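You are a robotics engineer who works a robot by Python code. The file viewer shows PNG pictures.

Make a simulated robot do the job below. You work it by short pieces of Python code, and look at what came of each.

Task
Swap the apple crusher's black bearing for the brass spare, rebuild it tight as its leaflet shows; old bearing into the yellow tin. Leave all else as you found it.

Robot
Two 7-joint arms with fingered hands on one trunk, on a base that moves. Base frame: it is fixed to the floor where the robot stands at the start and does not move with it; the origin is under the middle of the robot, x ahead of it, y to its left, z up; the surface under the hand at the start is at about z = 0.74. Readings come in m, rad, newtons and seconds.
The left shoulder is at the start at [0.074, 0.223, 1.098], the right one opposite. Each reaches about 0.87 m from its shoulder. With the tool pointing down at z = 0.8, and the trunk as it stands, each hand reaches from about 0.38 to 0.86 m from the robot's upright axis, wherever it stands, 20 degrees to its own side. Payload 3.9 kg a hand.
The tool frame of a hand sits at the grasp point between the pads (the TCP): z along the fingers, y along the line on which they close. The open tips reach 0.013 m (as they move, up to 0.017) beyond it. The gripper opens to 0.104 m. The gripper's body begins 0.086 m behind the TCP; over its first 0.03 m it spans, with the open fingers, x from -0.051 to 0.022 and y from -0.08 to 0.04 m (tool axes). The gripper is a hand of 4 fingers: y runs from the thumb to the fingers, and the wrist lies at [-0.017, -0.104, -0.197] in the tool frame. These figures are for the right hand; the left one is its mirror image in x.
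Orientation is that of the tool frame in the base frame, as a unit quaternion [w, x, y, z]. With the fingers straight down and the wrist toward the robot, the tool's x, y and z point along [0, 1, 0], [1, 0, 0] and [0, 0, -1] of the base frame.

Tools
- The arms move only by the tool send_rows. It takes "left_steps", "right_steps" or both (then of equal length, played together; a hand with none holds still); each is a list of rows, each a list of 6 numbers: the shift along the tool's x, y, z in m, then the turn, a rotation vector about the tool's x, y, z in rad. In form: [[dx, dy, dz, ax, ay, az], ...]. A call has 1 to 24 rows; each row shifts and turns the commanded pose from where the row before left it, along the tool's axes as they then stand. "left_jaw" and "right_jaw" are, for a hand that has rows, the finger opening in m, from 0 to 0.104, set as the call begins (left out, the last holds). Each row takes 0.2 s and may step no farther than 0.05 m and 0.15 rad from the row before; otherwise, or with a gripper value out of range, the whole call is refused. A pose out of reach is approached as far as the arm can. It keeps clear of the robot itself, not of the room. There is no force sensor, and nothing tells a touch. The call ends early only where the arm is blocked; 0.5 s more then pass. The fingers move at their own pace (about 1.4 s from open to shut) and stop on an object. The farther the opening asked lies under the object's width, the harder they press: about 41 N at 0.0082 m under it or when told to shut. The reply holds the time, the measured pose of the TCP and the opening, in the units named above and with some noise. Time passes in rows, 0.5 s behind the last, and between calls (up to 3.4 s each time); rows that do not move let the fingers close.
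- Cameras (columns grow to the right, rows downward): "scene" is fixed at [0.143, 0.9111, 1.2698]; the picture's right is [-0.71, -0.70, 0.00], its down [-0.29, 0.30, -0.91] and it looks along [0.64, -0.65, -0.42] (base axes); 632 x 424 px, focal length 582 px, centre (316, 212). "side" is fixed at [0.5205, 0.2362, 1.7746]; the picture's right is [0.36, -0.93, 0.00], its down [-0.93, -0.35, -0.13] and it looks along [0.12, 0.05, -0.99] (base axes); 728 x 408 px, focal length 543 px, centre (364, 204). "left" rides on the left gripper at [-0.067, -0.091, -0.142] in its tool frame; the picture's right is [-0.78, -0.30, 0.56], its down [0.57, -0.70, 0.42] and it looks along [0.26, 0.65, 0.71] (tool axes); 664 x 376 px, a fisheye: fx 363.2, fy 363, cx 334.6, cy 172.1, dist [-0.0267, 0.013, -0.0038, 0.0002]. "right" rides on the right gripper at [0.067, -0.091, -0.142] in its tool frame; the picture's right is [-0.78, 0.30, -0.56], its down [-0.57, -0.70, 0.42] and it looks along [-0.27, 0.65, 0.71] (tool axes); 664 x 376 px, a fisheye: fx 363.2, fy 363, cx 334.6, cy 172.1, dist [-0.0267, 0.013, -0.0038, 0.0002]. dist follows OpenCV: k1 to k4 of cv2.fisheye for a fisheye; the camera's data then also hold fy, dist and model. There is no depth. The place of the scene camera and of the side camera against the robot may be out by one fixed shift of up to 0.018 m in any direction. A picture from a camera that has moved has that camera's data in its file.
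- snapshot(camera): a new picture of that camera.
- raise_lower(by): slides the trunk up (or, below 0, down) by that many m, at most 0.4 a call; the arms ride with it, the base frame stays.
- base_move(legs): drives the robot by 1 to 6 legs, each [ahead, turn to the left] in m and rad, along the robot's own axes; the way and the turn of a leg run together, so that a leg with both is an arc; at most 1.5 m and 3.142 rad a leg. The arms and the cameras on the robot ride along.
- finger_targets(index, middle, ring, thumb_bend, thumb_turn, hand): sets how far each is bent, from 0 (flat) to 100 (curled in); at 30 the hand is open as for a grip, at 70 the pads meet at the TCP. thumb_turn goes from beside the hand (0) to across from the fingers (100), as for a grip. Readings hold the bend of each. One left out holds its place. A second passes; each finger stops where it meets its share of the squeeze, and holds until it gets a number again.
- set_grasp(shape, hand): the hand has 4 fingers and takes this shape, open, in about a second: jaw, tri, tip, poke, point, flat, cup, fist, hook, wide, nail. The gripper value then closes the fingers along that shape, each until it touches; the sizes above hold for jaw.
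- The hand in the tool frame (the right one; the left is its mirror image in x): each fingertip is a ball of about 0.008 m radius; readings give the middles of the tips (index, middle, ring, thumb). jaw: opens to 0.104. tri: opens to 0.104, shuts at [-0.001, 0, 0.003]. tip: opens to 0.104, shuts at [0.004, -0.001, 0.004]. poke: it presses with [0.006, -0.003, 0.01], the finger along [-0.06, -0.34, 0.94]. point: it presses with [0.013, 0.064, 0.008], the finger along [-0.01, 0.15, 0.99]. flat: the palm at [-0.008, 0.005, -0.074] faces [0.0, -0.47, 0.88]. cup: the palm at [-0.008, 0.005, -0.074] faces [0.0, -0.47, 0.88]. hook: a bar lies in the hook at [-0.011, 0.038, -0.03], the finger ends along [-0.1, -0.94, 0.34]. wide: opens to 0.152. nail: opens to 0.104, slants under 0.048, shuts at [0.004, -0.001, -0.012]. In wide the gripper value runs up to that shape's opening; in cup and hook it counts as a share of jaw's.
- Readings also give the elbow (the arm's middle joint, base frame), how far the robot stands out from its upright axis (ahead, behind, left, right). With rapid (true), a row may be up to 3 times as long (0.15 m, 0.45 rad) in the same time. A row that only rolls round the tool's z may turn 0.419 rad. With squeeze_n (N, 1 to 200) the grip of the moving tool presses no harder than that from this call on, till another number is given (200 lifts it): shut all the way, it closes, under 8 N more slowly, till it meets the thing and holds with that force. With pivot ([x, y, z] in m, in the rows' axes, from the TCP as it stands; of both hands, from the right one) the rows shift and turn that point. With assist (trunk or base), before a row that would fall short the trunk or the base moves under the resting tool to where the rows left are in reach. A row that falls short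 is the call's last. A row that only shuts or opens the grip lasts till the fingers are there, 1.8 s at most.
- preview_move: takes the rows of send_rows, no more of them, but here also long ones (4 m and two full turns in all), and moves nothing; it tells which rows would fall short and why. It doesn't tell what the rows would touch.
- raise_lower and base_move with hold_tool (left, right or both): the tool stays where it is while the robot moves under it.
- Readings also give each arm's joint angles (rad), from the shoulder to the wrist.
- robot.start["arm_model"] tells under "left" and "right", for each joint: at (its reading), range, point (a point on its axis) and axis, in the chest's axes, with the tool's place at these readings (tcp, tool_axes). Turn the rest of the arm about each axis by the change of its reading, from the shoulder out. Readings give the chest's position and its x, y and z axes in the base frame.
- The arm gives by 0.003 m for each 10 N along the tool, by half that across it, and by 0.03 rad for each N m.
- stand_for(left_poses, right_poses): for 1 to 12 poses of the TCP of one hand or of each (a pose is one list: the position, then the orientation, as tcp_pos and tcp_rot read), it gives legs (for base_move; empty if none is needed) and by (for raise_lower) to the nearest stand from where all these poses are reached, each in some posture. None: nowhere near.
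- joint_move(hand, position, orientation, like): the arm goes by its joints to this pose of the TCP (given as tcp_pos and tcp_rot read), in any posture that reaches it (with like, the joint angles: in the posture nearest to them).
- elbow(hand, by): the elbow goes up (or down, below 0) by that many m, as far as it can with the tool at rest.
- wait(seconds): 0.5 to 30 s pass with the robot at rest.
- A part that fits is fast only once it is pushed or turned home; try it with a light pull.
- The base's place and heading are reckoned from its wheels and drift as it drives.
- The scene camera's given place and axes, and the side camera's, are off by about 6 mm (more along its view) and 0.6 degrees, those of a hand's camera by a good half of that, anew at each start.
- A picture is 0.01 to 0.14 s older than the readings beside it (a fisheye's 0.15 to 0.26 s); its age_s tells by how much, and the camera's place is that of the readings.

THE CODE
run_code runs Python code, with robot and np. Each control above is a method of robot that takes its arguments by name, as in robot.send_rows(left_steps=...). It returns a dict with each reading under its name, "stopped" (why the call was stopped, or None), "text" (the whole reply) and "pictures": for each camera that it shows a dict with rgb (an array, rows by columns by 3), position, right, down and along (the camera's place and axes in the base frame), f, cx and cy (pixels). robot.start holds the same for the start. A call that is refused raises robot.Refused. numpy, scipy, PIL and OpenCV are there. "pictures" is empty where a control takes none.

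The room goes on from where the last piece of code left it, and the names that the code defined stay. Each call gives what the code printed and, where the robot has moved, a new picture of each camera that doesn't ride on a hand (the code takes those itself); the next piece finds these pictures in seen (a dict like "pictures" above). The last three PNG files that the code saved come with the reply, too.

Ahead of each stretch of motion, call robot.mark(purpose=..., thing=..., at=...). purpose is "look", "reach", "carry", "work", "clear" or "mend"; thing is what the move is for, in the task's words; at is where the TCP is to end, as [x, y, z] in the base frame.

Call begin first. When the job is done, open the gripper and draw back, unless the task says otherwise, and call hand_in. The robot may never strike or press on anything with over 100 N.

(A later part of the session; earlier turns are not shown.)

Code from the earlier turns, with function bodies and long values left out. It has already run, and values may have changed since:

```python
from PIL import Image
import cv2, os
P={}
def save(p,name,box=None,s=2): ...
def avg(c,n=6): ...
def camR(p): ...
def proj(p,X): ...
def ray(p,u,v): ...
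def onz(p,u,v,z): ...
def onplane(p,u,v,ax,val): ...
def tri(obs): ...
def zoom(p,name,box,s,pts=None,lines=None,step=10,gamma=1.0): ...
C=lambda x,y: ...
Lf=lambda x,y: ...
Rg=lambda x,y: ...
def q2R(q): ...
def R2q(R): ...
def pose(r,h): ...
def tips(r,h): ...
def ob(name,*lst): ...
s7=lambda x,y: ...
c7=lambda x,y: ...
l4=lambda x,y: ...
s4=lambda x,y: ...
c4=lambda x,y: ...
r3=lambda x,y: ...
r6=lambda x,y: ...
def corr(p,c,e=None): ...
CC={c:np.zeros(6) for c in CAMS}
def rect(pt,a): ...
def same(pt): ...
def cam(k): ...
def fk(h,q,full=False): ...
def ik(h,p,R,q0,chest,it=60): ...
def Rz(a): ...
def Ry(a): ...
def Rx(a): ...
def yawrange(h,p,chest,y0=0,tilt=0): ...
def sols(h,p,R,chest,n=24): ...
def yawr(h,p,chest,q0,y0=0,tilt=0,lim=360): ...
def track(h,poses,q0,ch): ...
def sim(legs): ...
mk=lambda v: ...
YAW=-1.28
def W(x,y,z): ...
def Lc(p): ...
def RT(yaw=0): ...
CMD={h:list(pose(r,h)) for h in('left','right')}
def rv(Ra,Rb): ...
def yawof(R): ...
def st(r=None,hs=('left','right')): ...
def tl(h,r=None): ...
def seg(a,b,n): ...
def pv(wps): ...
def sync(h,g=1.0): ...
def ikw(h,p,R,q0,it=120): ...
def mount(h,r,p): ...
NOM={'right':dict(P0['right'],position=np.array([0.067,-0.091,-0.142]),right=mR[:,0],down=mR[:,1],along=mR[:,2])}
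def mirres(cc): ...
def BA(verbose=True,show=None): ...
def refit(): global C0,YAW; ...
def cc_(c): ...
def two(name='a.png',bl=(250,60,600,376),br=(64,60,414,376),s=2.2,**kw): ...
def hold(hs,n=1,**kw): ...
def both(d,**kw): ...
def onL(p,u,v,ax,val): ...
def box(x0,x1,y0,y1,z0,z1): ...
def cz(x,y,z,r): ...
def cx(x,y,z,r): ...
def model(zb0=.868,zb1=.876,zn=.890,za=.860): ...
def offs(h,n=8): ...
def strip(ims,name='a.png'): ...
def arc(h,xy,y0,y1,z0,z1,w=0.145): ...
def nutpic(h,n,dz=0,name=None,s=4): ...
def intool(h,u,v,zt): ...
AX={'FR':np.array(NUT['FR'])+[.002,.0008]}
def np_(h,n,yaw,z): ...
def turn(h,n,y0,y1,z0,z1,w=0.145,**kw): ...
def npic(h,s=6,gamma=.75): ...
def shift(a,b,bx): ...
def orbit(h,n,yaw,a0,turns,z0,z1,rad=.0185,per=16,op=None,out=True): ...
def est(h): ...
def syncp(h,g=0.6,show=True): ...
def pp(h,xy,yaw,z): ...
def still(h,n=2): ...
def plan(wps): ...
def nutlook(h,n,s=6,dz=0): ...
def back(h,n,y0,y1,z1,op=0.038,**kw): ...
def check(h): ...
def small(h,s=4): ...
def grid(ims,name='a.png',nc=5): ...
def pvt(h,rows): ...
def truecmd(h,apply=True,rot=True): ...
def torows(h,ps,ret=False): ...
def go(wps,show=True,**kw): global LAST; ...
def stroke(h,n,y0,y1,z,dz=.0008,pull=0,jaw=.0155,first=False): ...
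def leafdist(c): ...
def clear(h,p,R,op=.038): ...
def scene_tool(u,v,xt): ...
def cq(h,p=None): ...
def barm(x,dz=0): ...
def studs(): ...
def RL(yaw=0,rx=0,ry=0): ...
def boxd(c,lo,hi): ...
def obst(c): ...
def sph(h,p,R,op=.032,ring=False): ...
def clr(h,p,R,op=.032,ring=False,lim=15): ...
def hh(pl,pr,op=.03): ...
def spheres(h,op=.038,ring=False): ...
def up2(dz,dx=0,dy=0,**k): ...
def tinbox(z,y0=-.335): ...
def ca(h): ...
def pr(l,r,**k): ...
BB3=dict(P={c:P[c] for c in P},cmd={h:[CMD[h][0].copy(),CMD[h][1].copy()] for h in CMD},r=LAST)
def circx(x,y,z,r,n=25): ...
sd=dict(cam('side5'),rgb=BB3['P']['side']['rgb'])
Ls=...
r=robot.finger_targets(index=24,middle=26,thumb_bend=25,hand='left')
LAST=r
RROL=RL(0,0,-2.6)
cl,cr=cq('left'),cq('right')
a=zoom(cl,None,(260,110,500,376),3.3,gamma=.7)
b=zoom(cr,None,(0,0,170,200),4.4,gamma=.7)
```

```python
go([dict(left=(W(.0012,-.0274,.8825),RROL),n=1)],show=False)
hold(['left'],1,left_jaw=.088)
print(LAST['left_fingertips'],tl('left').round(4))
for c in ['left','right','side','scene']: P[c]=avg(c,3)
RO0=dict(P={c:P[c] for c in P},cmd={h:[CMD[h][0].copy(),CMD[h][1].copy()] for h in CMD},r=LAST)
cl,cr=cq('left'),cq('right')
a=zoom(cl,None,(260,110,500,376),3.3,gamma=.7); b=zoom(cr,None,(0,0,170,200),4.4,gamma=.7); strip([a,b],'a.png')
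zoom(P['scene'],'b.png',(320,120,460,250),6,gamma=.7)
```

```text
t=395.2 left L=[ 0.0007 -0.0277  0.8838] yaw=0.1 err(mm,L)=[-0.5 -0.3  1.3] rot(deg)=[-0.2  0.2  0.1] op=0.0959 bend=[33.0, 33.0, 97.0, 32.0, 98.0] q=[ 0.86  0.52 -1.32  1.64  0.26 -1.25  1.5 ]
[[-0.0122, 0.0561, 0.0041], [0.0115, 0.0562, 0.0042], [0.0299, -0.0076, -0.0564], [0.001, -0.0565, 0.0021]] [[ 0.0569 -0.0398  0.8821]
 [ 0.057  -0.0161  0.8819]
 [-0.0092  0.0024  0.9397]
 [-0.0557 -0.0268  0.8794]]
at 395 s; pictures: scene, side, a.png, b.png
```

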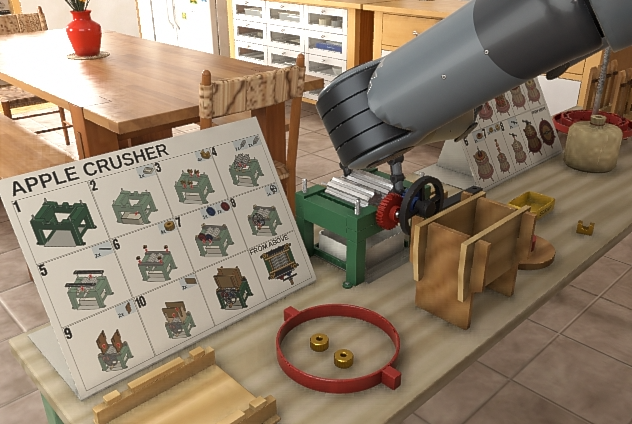

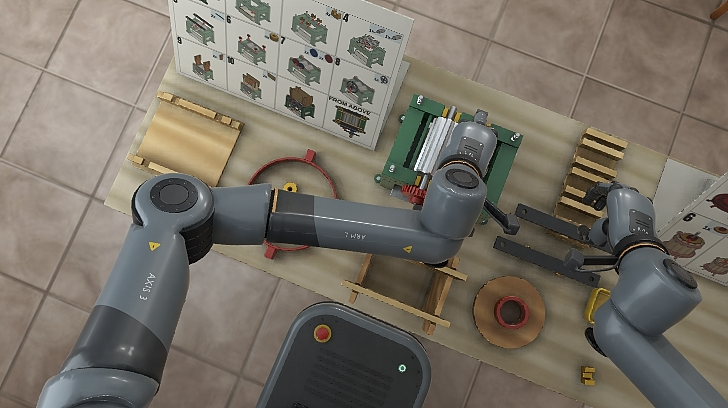

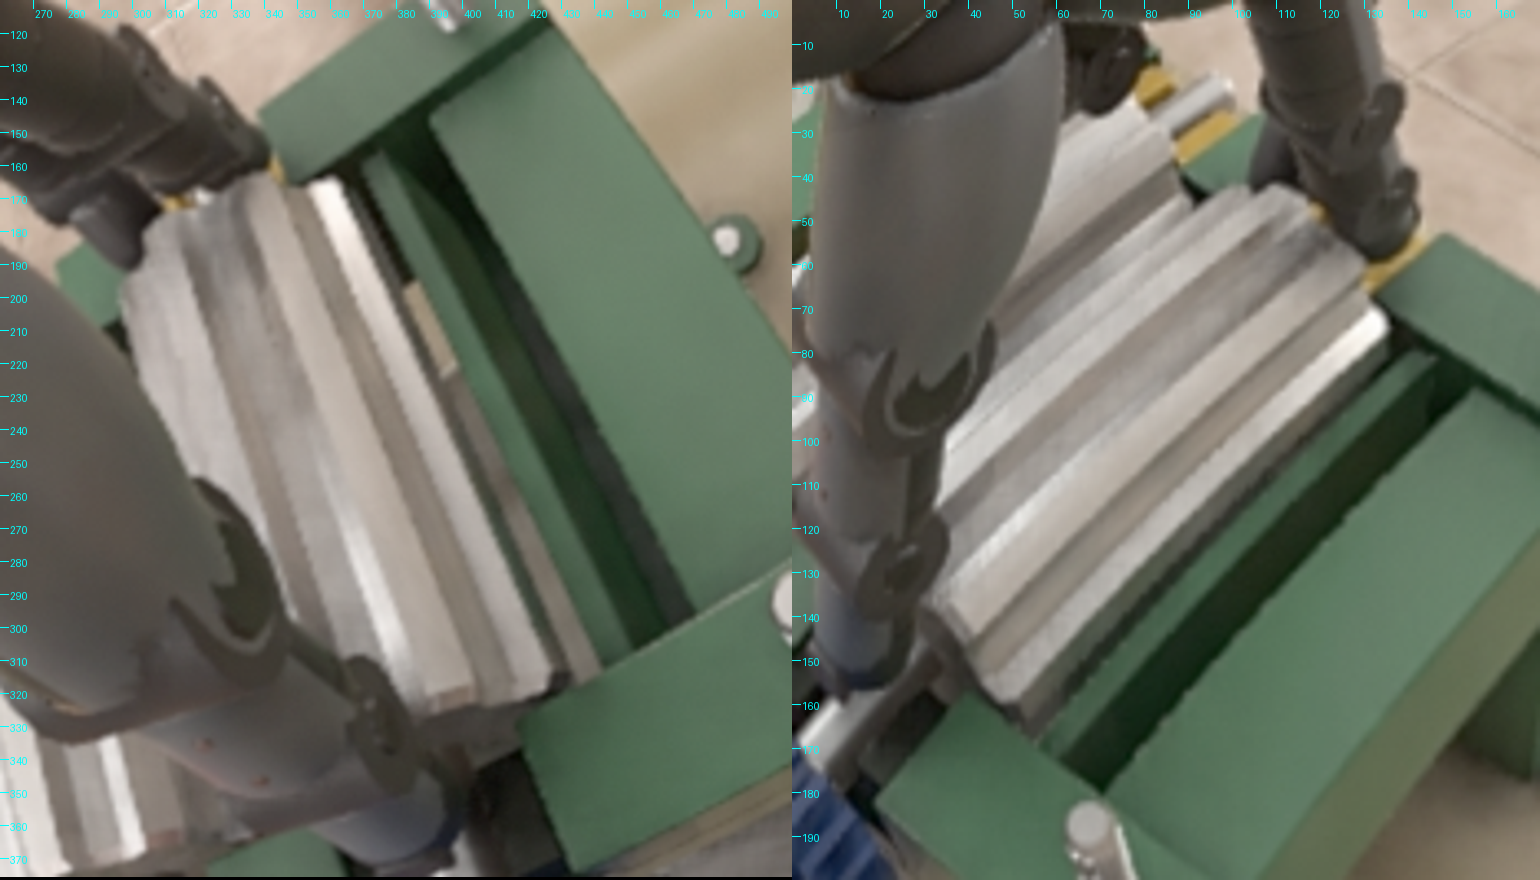

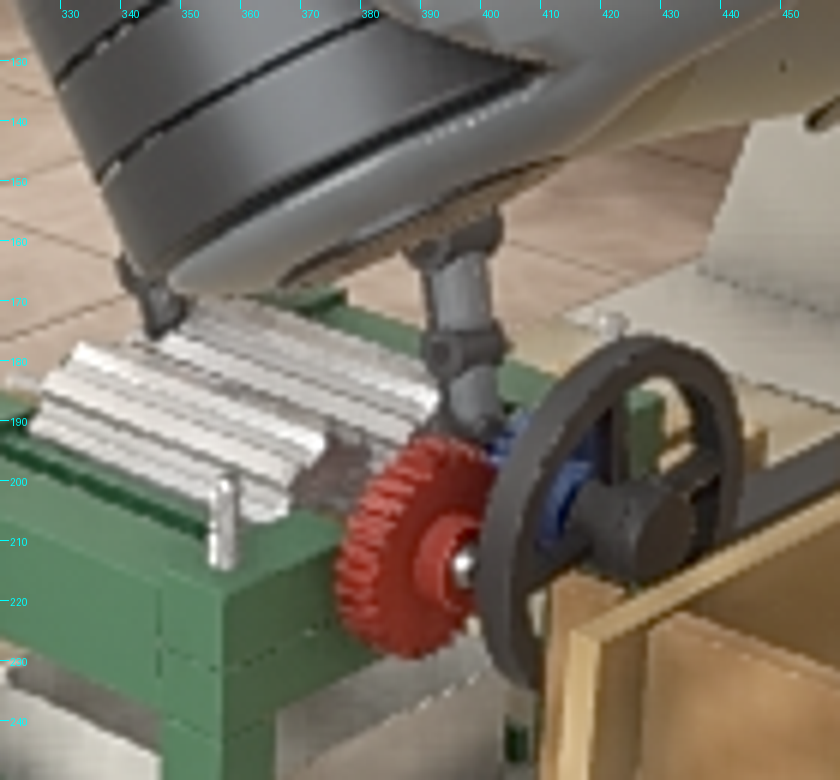

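```python
robot.mark(purpose='carry',thing='drive roller',at=list(W(-.08,.24,.93)))
go([dict(left=(W(.0012,-.0274,.8885),RROL),n=4),still('left',1)])
print(LAST['left_fingertips'],tl('left').round(4))
for c in ['left','right','side','scene']: P[c]=avg(c,3)
cl,cr=cq('left'),cq('right')
def rolslip(ref=None):
    ref=ref or RO0['P']['left']
    return [shift(ref,P['left'],b) for b in[(315,165,365,195),(385,300,432,328)]]
print(rolslip())
a=zoom(cl,None,(260,110,500,376),3.3,gamma=.7); b=zoom(cr,None,(0,0,170,200),4.4,gamma=.7); strip([a,b],'a.png')
zoom(P['scene'],'b.png',(320,120,460,250),6,gamma=.7)
```

```text
t=396.4 left L=[ 0.0012 -0.0271  0.8856] yaw=0.2 err(mm,L)=[ 0.   0.3 -2.9] rot(deg)=[0.  0.  0.2] op=0.0967 bend=[32.0, 33.0, 100.0, 33.0, 98.0] q=[ 0.86  0.52 -1.32  1.65  0.26 -1.26  1.5 ]
[[-0.0122, 0.0561, 0.0041], [0.0115, 0.0562, 0.0042], [0.0302, -0.0052, -0.0643], [-0.0002, -0.056, 0.0031]] [[ 0.0575 -0.0391  0.884 ]
 [ 0.0575 -0.0154  0.884 ]
 [-0.007   0.0031  0.9496]
 [-0.0546 -0.0275  0.88  ]]
[(array([-0.48, -0.98]), 0.975), (array([ 0.62, -3.42]), 0.991)]
at 396 s; pictures: scene, side, a.png, b.png
```

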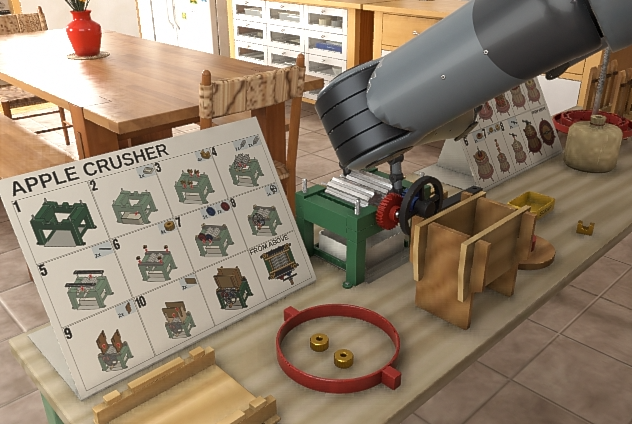

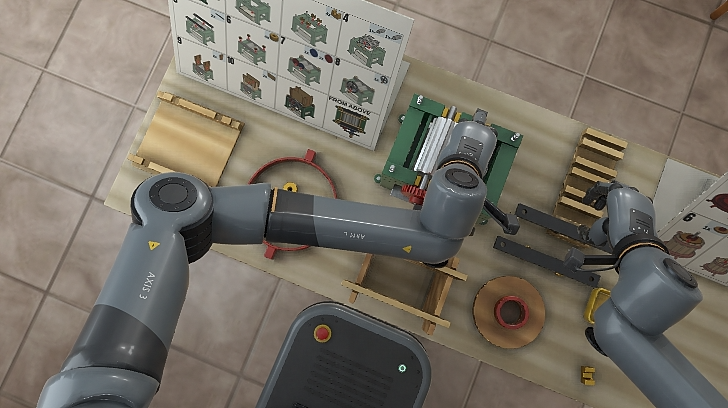

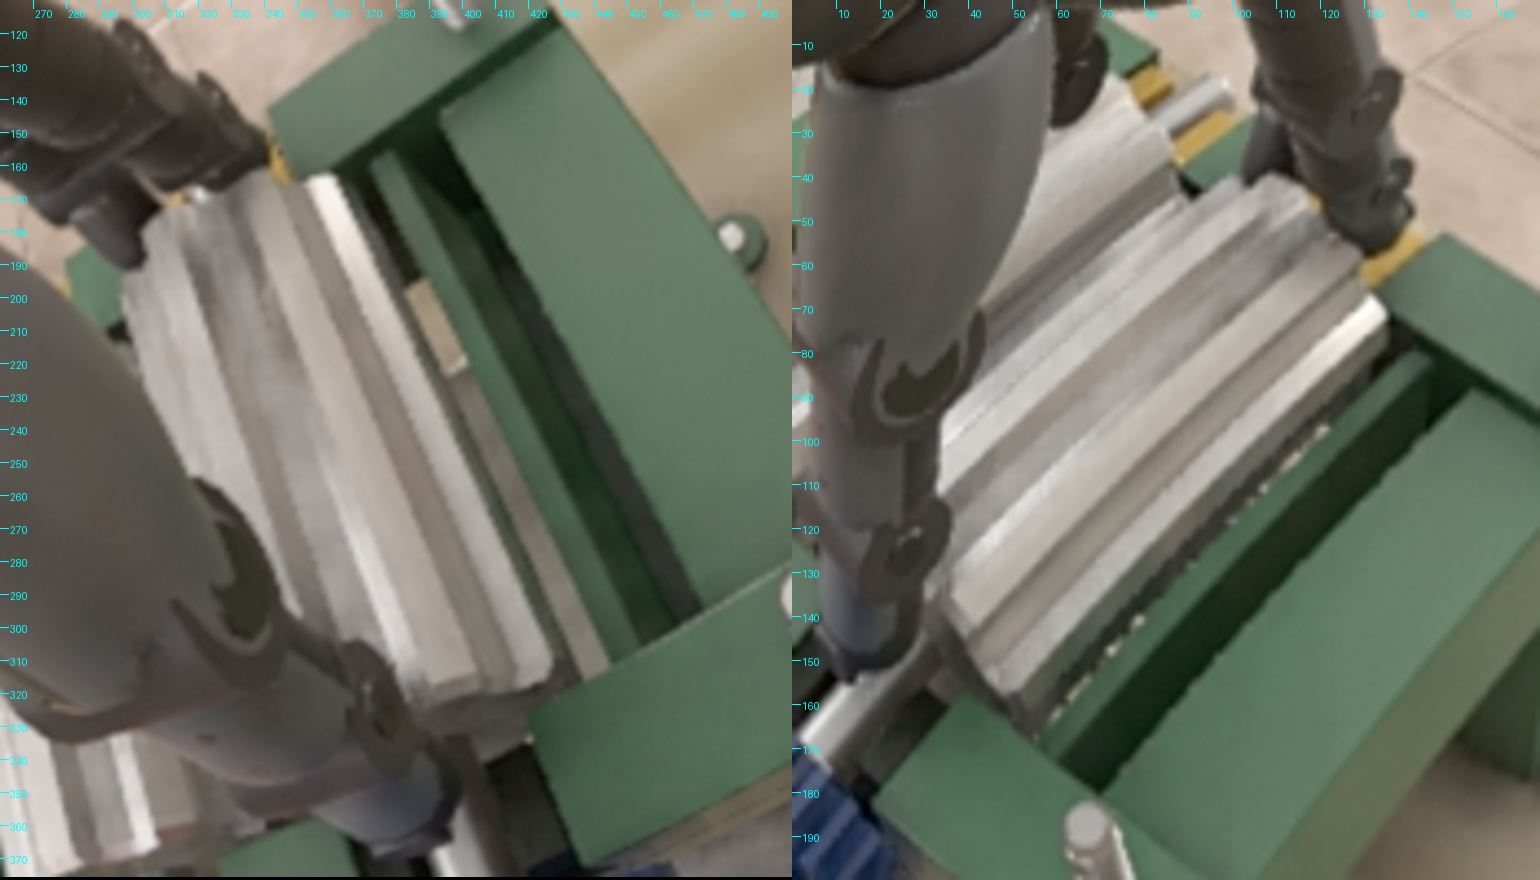

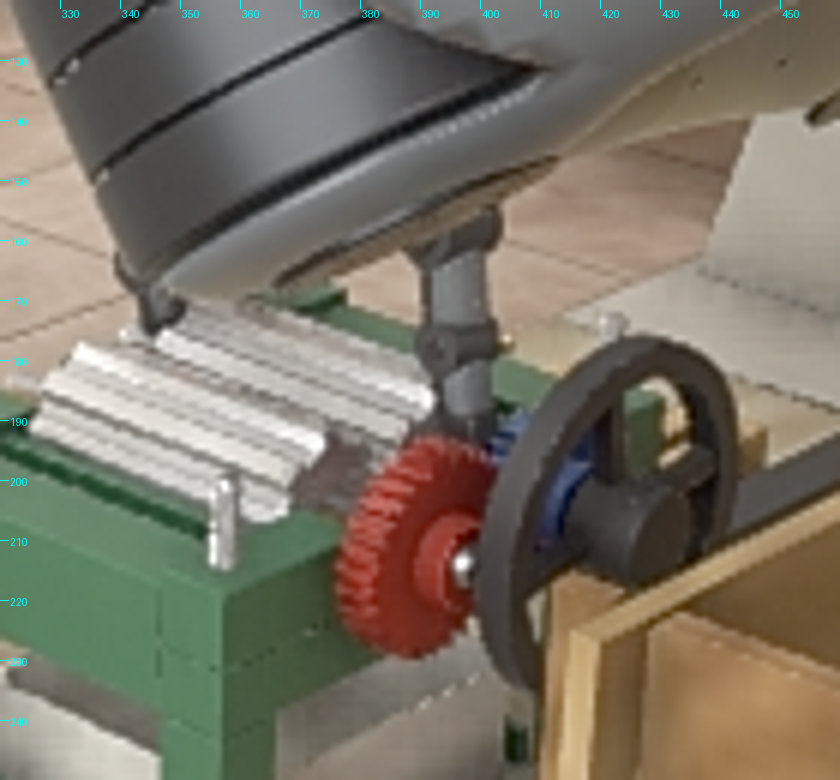

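```python
RO1=dict(P={c:P[c] for c in P},cmd={h:[CMD[h][0].copy(),CMD[h][1].copy()] for h in CMD},r=LAST)
go([dict(left=(W(.0008,-.0274,.9005),RROL),n=5),still('left',1)])
print(LAST['left_fingertips'],tl('left').round(4))
for c in ['left','right','side','scene']: P[c]=avg(c,3)
cl,cr=cq('left'),cq('right')
print(rolslip(),rolslip(RO1['P']['left']))
a=zoom(cl,None,(260,110,500,376),3.3,gamma=.7); b=zoom(cr,None,(0,0,170,200),4.4,gamma=.7); strip([a,b],'a.png')
zoom(P['scene'],'b.png',(320,120,460,250),6,gamma=.7)
```

```text
t=398.1 left L=[ 0.002  -0.0262  0.8992] yaw=0.1 err(mm,L)=[ 1.1  1.3 -1.3] rot(deg)=[0.  0.2 0.1] op=0.0747 bend=[42.0, 43.0, 95.0, 40.0, 99.0] q=[ 0.87  0.53 -1.3   1.68  0.28 -1.29  1.48]
[[-0.0115, 0.0424, 0.0047], [0.0107, 0.0434, 0.0043], [0.0301, -0.0074, -0.0539], [0.001, -0.0526, 0.0]] [[ 0.0446 -0.0376  0.8963]
 [ 0.0455 -0.0154  0.8967]
 [-0.0078  0.0039  0.9527]
 [-0.0506 -0.0253  0.897 ]]
[(array([-3.46,  8.42]), 0.5), (array([15.65,  4.03]), 0.753)] [(array([-3.38,  7.62]), 0.505), (array([14.95,  8.69]), 0.76)]
at 398 s; pictures: scene, side, a.png, b.png
```

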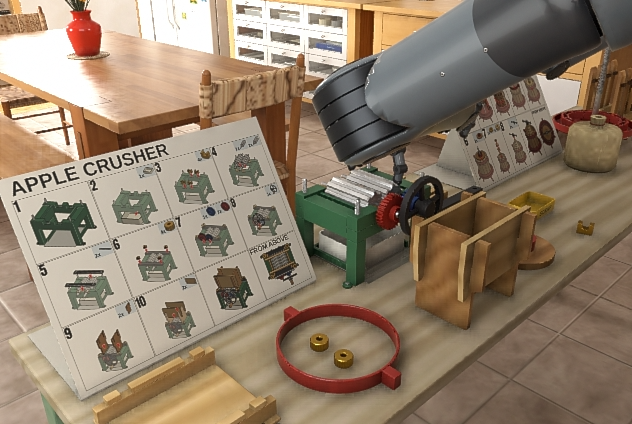

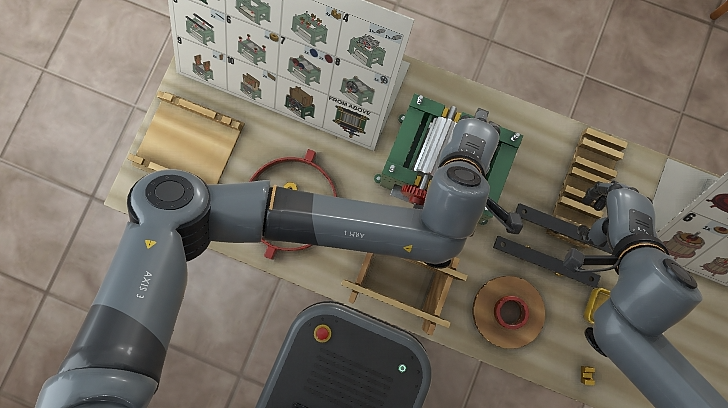

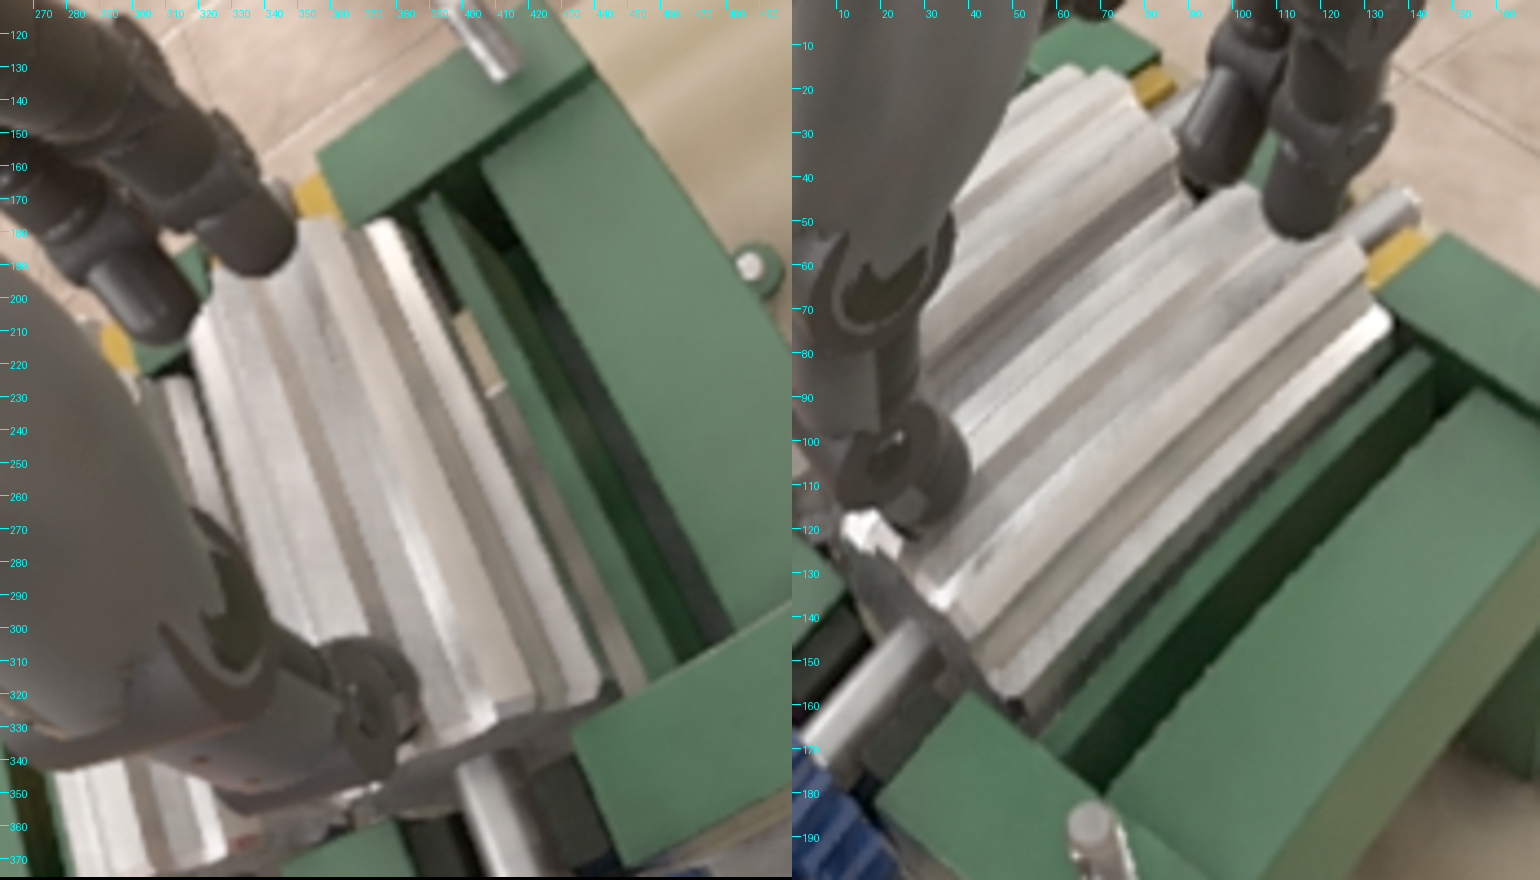

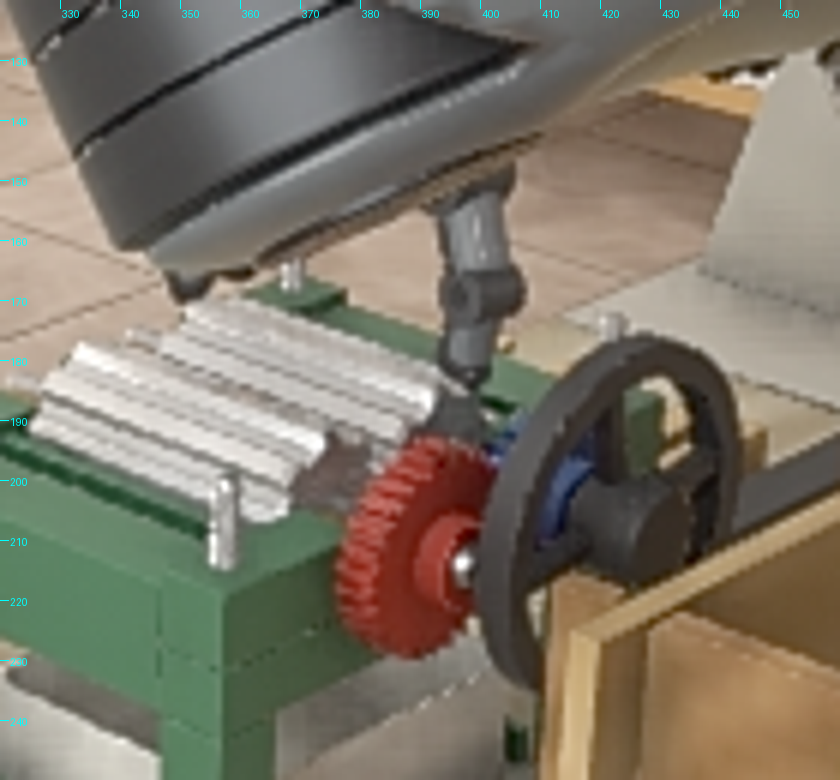

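```python
RO2=dict(P={c:P[c] for c in P},cmd={h:[CMD[h][0].copy(),CMD[h][1].copy()] for h in CMD},r=LAST)
for nm,c,bx in [('leftroller rear','right',(62,14,90,40)),('drive front','right',(35,135,52,160)),('drive rear','right',(120,62,138,82)),('blue gear','right',(0,168,22,215)),('wheel','right',(0,225,40,275)),('red gear','scene',(376,195,398,228)),('wheel top','scene',(408,175,440,190)),('hub','scene',(418,200,436,216)),('left roller','scene',(328,178,368,202)),('side wheel','side',(420,212,472,250))]:
    out=[]
    for S in (RO1,RO2):
        try: out.append(shift(RO0['P'][c],S['P'][c],bx))
        except Exception as e: out.append('x')
    print(nm,out)
grid([zoom(S['P']['scene'],None,(365,165,455,245),5.5,gamma=.7) for S in(RO0,RO1,RO2)]+[zoom(S['P']['right'],None,(0,110,110,208),4.5,gamma=.7) for S in(RO0,RO1,RO2)],'a.png',3)
```

```text
leftroller rear [(array([-2.26, -0.14]), 0.798), (array([ 3.37, -6.86]), 0.511)]
drive front [(array([ 0.01, -1.84]), 0.988), (array([ 0.71, -0.5 ]), 0.953)]
drive rear [(array([-0.39, -2.62]), 0.975), (array([ 0.63, -0.6 ]), 0.966)]
blue gear [(array([ 0.47, -0.96]), 0.982), (array([ 0.76, -0.56]), 0.991)]
wheel [(array([ 1.39, -0.71]), 0.98), (array([ 0.96, -0.89]), 0.993)]
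red gear [(array([-0.  ,  0.05]), 0.997), (array([-0.02,  0.01]), 0.998)]
wheel top [(array([-0.26,  0.1 ]), 0.997), (array([-0.2 , -0.19]), 0.997)]
hub [(array([-0.3 ,  0.09]), 0.978), (array([-0.05, -0.13]), 0.983)]
left roller [(array([ 0.04, -0.  ]), 0.998), (array([-0.  , -0.05]), 0.991)]
side wheel [(array([-0.11, -0.28]), 0.991), (array([ 2.13, -0.49]), 0.976)]
at 398 s; pictures: a.png
```

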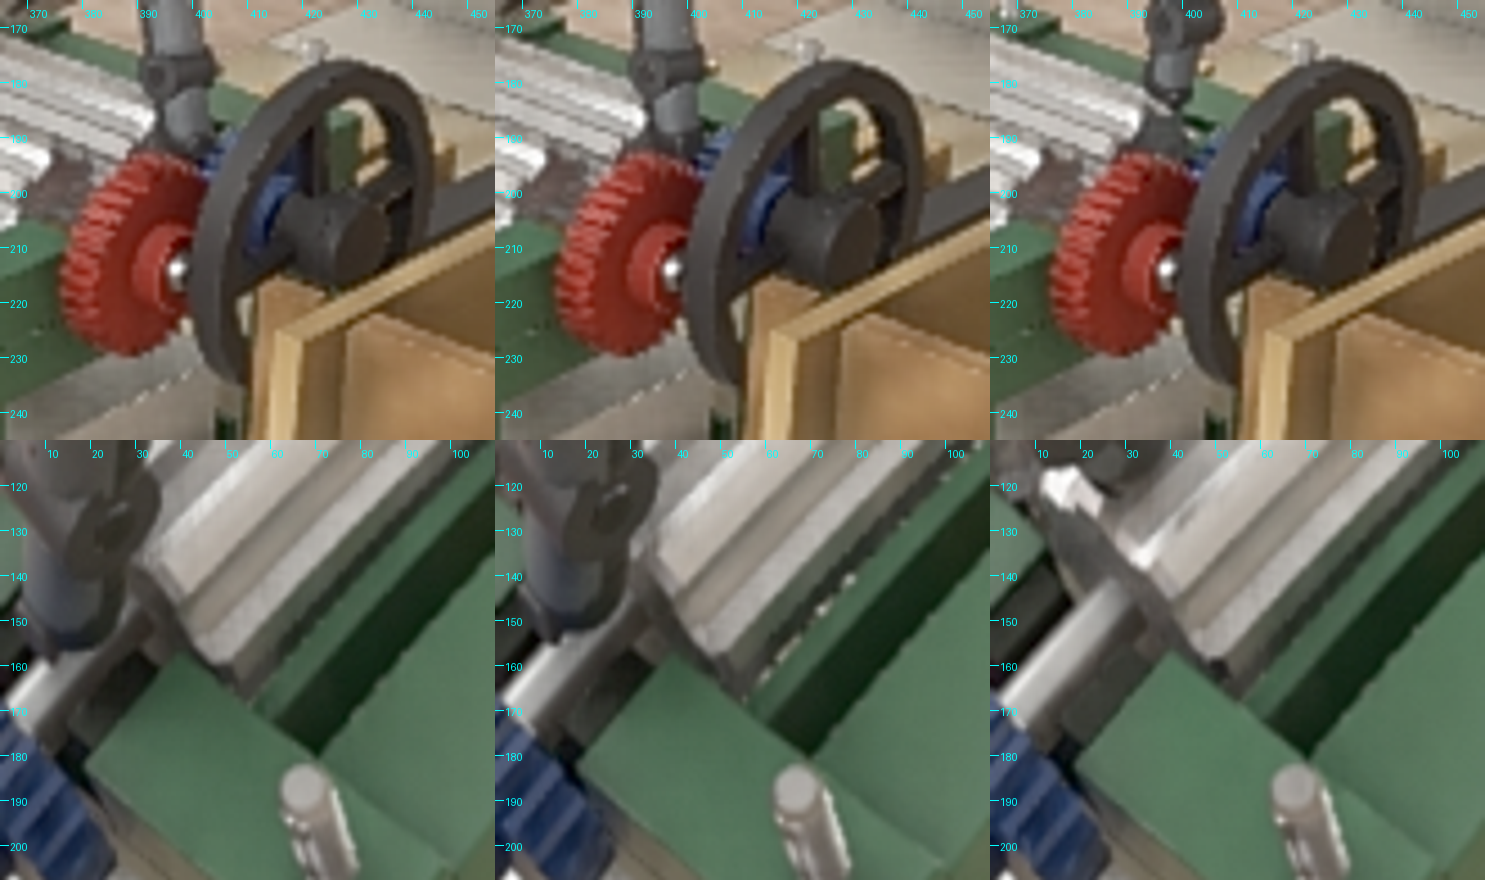

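```python
from scipy.optimize import least_squares
def camat(h,t,R,p=None):
    c=corr(NOM[h],CC[h]); return dict(c,rgb=p['rgb'] if p else None,position=t+R@c['position'],right=R@c['right'],down=R@c['down'],along=R@c['along'])
from scipy.spatial.transform import Rotation as Ro
def track(pa,pb,uv,guess=None,w=9):
    g=lambda p:cv2.GaussianBlur(cv2.cvtColor(p['rgb'],cv2.COLOR_RGB2GRAY).astype(np.float32),(0,0),0.8)
    A,B=g(pa),g(pb); u,v=int(round(uv[0])),int(round(uv[1])); T=A[v-w:v+w+1,u-w:u+w+1]
    d=np.zeros(2) if guess is None else np.array(guess)-uv
    M=np.float32([[1,0,u-w+d[0]],[0,1,v-w+d[1]]])
    c,M=cv2.findTransformECC(T,B,M,cv2.MOTION_TRANSLATION,(3,100,1e-6),None,1)
    return np.array(uv)+M[:,2]-[u-w,v-w],c
c2=camat('left',*RO2['cmd']['left'],RO2['P']['left'])
Image.fromarray(np.vstack([RO0['P']['left']['rgb'],RO2['P']['left']['rgb']])).resize((1328,1504),Image.BICUBIC).save('a.png')
```

```text
at 398 s; pictures: a.png
```

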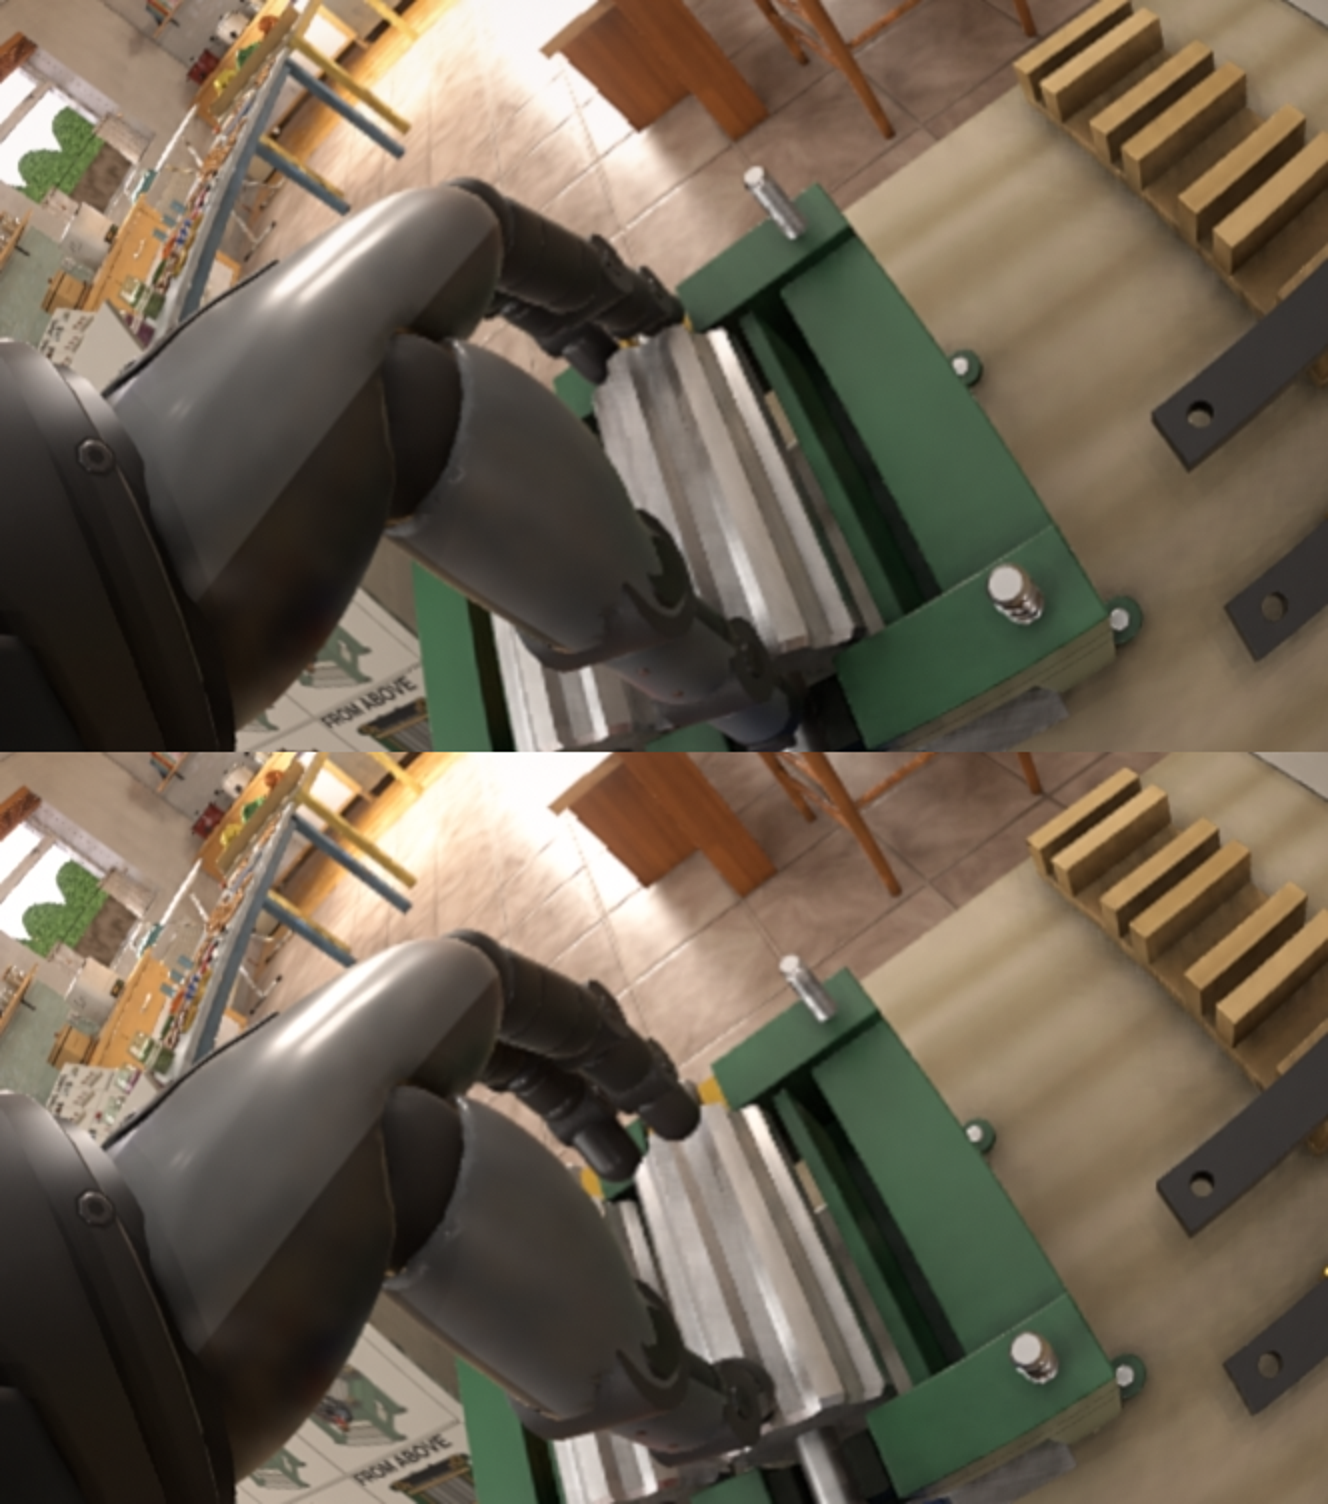

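```python
F=[((395,107),.896,(377,88)),((514,295),.896,(504,290)),((487,191),.746,(480,183)),((562,312),.746,(560,310)),((601,216),.78,(599,207)),((634,306),.763,(636,303)),((420,110),.8735,(407,94)),((532,272),.8735,(524,263)),((572,58),.771,(565,48)),((446,68),0.0,(444,67)),((205,78),0,(201,77)),((281,28),.0,(277,25))]
def fitpose(h,ref,refcmd,F,pic,cmd,guessref=None):
    c0=camat(h,*refcmd); X=[];U=[]
    for uv,z,g in F:
        x=onz(c0,uv[0],uv[1],z); gq=proj(camat(h,*cmd),x)
        try: u,c=track(ref,pic,np.array(uv,float),gq)
        except Exception: continue
        if c>.85: X.append(x);U.append(u)
    X=np.array(X);U=np.array(U)
    f=lambda q:(proj(camat(h,cmd[0]+q[:3],Ro.from_rotvec(q[3:]).as_matrix()@cmd[1]),X)-U).ravel()
    s=least_squares(f,np.zeros(6),loss='soft_l1',f_scale=.3)
    return (s.x[:3]@Rz(YAW)*1000).round(2),np.degrees(s.x[3:]).round(2),np.abs(s.fun).mean().round(2),len(X)
for S in(RO0,RO1): print(fitpose('left',RO2['P']['left'],RO2['cmd']['left'],F,S['P']['left'],S['cmd']['left']))
```

```text
(array([-0.7 , -1.29, -0.41]), array([-0.2 ,  0.19, -0.07]), np.float64(0.29), 12)
(array([-1.08, -0.16, -4.86]), array([-0.13,  0.28,  0.07]), np.float64(0.76), 11)
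at 398 s; pictures: none, as the robot has not moved
```

```python
wp=[dict(left=(W(.002,-.025,.93),RL(-3,0,-2)),right=(W(-.035,-.225,.942),RL(0,6,-1)),v=.02),
    dict(left=(W(.012,.03,.985),RL(-45)),right=(W(-.075,-.21,.955),RL(0,4,-6)),v=.03),
    dict(left=(W(.02,.065,1.0),RL(-80)),right=(W(-.115,-.12,.96),RL(0,1,-13)),v=.03),
    dict(left=(W(.02,.065,1.0),RL(-90)),right=(W(-.119,-.04,.955),RL(0,0,-15)),v=.03),
    dict(left=(W(.02,.065,1.0),RL(-90)),right=(W(-.118,-.0274,.94),RL(0,0,-15)),v=.015)]
pv(wp)
o=plan(wp)
# hand-to-hand clearance from sphere models
def hhs(pl,Rl,pr_,Rr,opl,opr,ringl=True,ringr=True):
    A=spheres('left',opl,ringl);B=spheres('right',opr,ringr)
    a=pl+A[:,:3]@Rl.T;b=pr_+B[:,:3]@Rr.T
    D=np.linalg.norm(a[:,None]-b[None],axis=2)-A[:,3,None]-B[None,:,3]; i,j=np.unravel_index(D.argmin(),D.shape)
    return round(D.min()*1000),A[i].round(3),B[j].round(3)
for l,r_ in zip(o['left'],o['right']): print(Lc(l[0]).round(3),Lc(r_[0]).round(3),hhs(l[0],l[1],r_[0],r_[1],.07,.035)[0],clr('left',l[0],l[1],.07,True))
print(spheres('right',.02,True).round(3))
```

```text
18 every row is in reach
left fingertips at the last pose, as now bent (base frame): [[0.77, 0.206, 0.996], [0.792, 0.205, 0.996], [0.812, 0.261, 1.054], [0.783, 0.316, 1.001]]
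right fingertips at the last pose, as now bent (base frame): [[0.666, 0.173, 0.943], [0.664, 0.153, 0.942], [0.621, 0.135, 0.991], [0.621, 0.165, 0.932]]
[ 0.001 -0.026  0.915] [-0.032 -0.225  0.941] 34 {'roll': 10}
[ 0.002 -0.025  0.93 ] [-0.035 -0.225  0.942] 34 {}
[ 0.004 -0.016  0.939] [-0.042 -0.223  0.944] 51 {}
[ 0.005 -0.007  0.948] [-0.048 -0.22   0.946] 71 {}
[0.007 0.003 0.958] [-0.055 -0.218  0.948] 93 {}
[0.009 0.012 0.967] [-0.062 -0.215  0.951] 116 {}
[0.01  0.021 0.976] [-0.068 -0.212  0.953] 141 {}
[0.012 0.03  0.985] [-0.075 -0.21   0.955] 165 {}
[0.014 0.037 0.988] [-0.083 -0.192  0.956] 166 {}
[0.015 0.044 0.991] [-0.091 -0.174  0.957] 155 {}
[0.017 0.051 0.994] [-0.099 -0.156  0.958] 145 {}
[0.018 0.058 0.997] [-0.107 -0.138  0.959] 137 {}
[0.02  0.065 1.   ] [-0.115 -0.12   0.96 ] 130 {}
[0.02  0.065 1.   ] [-0.116 -0.093  0.958] 109 {}
[0.02  0.065 1.   ] [-0.118 -0.067  0.957] 91 {}
[0.02  0.065 1.   ] [-0.119 -0.04   0.955] 77 {}
[0.02  0.065 1.   ] [-0.118 -0.034  0.948] 76 {}
[0.02  0.065 1.   ] [-0.118 -0.027  0.94 ] 75 {}
[[ 0.009  0.018  0.004  0.008]
 [ 0.009  0.022  0.001  0.008]
 [ 0.009  0.027 -0.001  0.009]
 [ 0.009  0.031 -0.004  0.009]
 [ 0.009  0.031 -0.004  0.009]
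 [ 0.009  0.036 -0.012  0.01 ]
 [ 0.009  0.04  -0.021  0.011]
 [ 0.009  0.045 -0.029  0.012]
 [ 0.009  0.045 -0.029  0.012]
 [ 0.009  0.04  -0.048  0.012]
 [ 0.009  0.035 -0.066  0.013]
 [ 0.009  0.03  -0.085  0.013]
 [-0.011  0.018  0.004  0.008]
 [-0.011  0.022  0.001  0.008]
 [-0.011  0.027 -0.001  0.009]
 [-0.011  0.031 -0.004  0.009]
 [-0.011  0.031 -0.004  0.009]
 [-0.011  0.036 -0.012  0.01 ]
 [-0.011  0.04  -0.021  0.011]
 [-0.011  0.045 -0.029  0.012]
 [-0.011  0.045 -0.029  0.012]
 [-0.011  0.04  -0.048  0.012]
 [-0.011  0.035 -0.066  0.013]
 [-0.011  0.03  -0.085  0.013]
 [-0.032  0.018  0.004  0.008]
 [-0.032  0.022  0.001  0.008]
 [-0.032  0.027 -0.001  0.009]
 [-0.032  0.031 -0.004  0.009]
 [-0.032  0.031 -0.004  0.009]
 [-0.032  0.036 -0.012  0.01 ]
 [-0.032  0.04  -0.021  0.011]
 [-0.032  0.045 -0.029  0.012]
 [-0.032  0.045 -0.029  0.012]
 [-0.032  0.04  -0.048  0.012]
 [-0.032  0.035 -0.066  0.013]
 [-0.032  0.03  -0.085  0.013]
 [ 0.    -0.018  0.003  0.01 ]
 [ 0.    -0.021 -0.005  0.011]
 [ 0.    -0.024 -0.013  0.012]
 [ 0.    -0.027 -0.021  0.013]
 [ 0.    -0.027 -0.021  0.013]
 [ 0.    -0.03  -0.031  0.014]
 [ 0.    -0.033 -0.04   0.014]
 [ 0.    -0.036 -0.05   0.015]
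 [ 0.    -0.036 -0.05   0.015]
 [ 0.    -0.038 -0.063  0.017]
 [ 0.    -0.04  -0.077  0.019]
 [ 0.    -0.042 -0.09   0.021]
 [-0.036  0.022 -0.1    0.016]
 [-0.036  0.005 -0.108  0.017]
 [-0.036 -0.013 -0.117  0.017]
 [-0.036 -0.03  -0.125  0.018]
 [-0.036 -0.03  -0.125  0.018]
 [-0.036 -0.042 -0.121  0.017]
 [-0.036 -0.053 -0.116  0.016]
 [-0.036 -0.065 -0.112  0.015]
 [ 0.007  0.022 -0.1    0.016]
 [ 0.007  0.005 -0.108  0.017]
 [ 0.007 -0.013 -0.117  0.017]
 [ 0.007 -0.03  -0.125  0.018]
 [ 0.007 -0.03  -0.125  0.018]
 [ 0.007 -0.042 -0.121  0.017]
 [ 0.007 -0.053 -0.116  0.016]
 [ 0.007 -0.065 -0.112  0.015]
 [-0.017 -0.06  -0.14   0.042]
 [-0.017 -0.075 -0.159  0.046]
 [-0.017 -0.089 -0.178  0.051]
 [-0.017 -0.104 -0.197  0.055]
 [ 0.071 -0.101 -0.153  0.027]
 [ 0.04  -0.09  -0.16   0.015]]
at 398 s; pictures: scene, side
```

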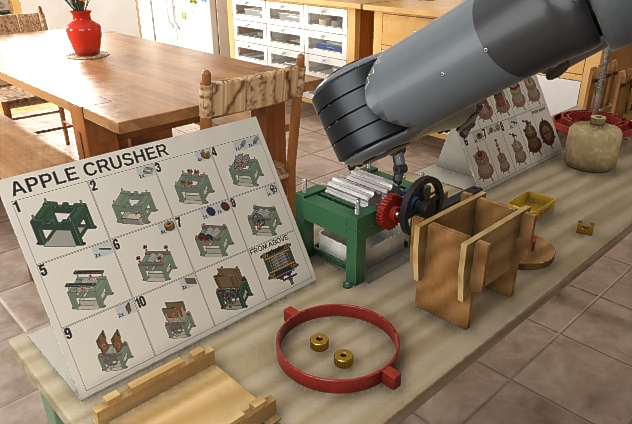

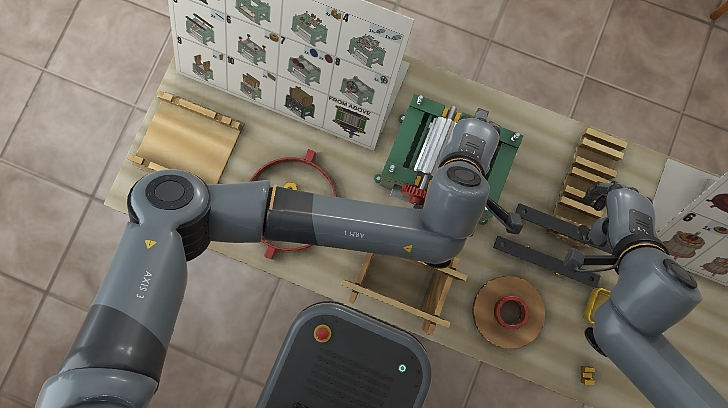

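```python
robot.mark(purpose='mend',thing='handwheel of the drive roller',at=list(W(-.1115,-.0274,.906)))
go(wp+[dict(left=(None,None),right=(None,None),n=1)],left_jaw=.075,right_jaw=.034)
for c in ['left','right','side','scene']: P[c]=avg(c,3)
cl,cr=cq('left'),cq('right')
LW=[circx(x,-.0274,.8635,r) for x in(-.118,-.105) for r in(.054,.043)]
a=zoom(cl,None,(380,60,600,260),3.6,gamma=.6,lines=LW); b=zoom(cr,None,(180,160,400,376),3.4,gamma=.6,lines=LW); strip([a,b],'a.png')
strip([Image.fromarray(P['left']['rgb']),Image.fromarray(P['right']['rgb'])],'c.png')
sc=dict(cam('scene5'),rgb=P['scene']['rgb']); zoom(sc,'b.png',(360,130,470,250),7,gamma=.6,lines=LW)
```

```text
t=402.2 left L=[0.0192 0.0664 1.0004] yaw=-90.1 err(mm,L)=[-0.8  1.4  0.4] rot(deg)=[-0.2  0.  -0.1] op=0.0766 bend=[41.0, 41.0, 95.0, 40.0, 99.0] q=[ 1.13  0.89 -1.09  1.54  1.87 -1.08 -0.85]
t=402.2 right L=[-0.1177 -0.0267  0.9407] yaw=0.0 err(mm,L)=[0.3 0.7 0.8] rot(deg)=[0.3 0.1 0.1] op=0.0337 bend=[57.0, 57.0, 95.0, 57.0, 100.0] q=[ 0.75  0.76 -1.48  2.19 -0.13 -1.51  1.7 ]
at 402 s; pictures: scene, side, a.png, c.png, b.png
```

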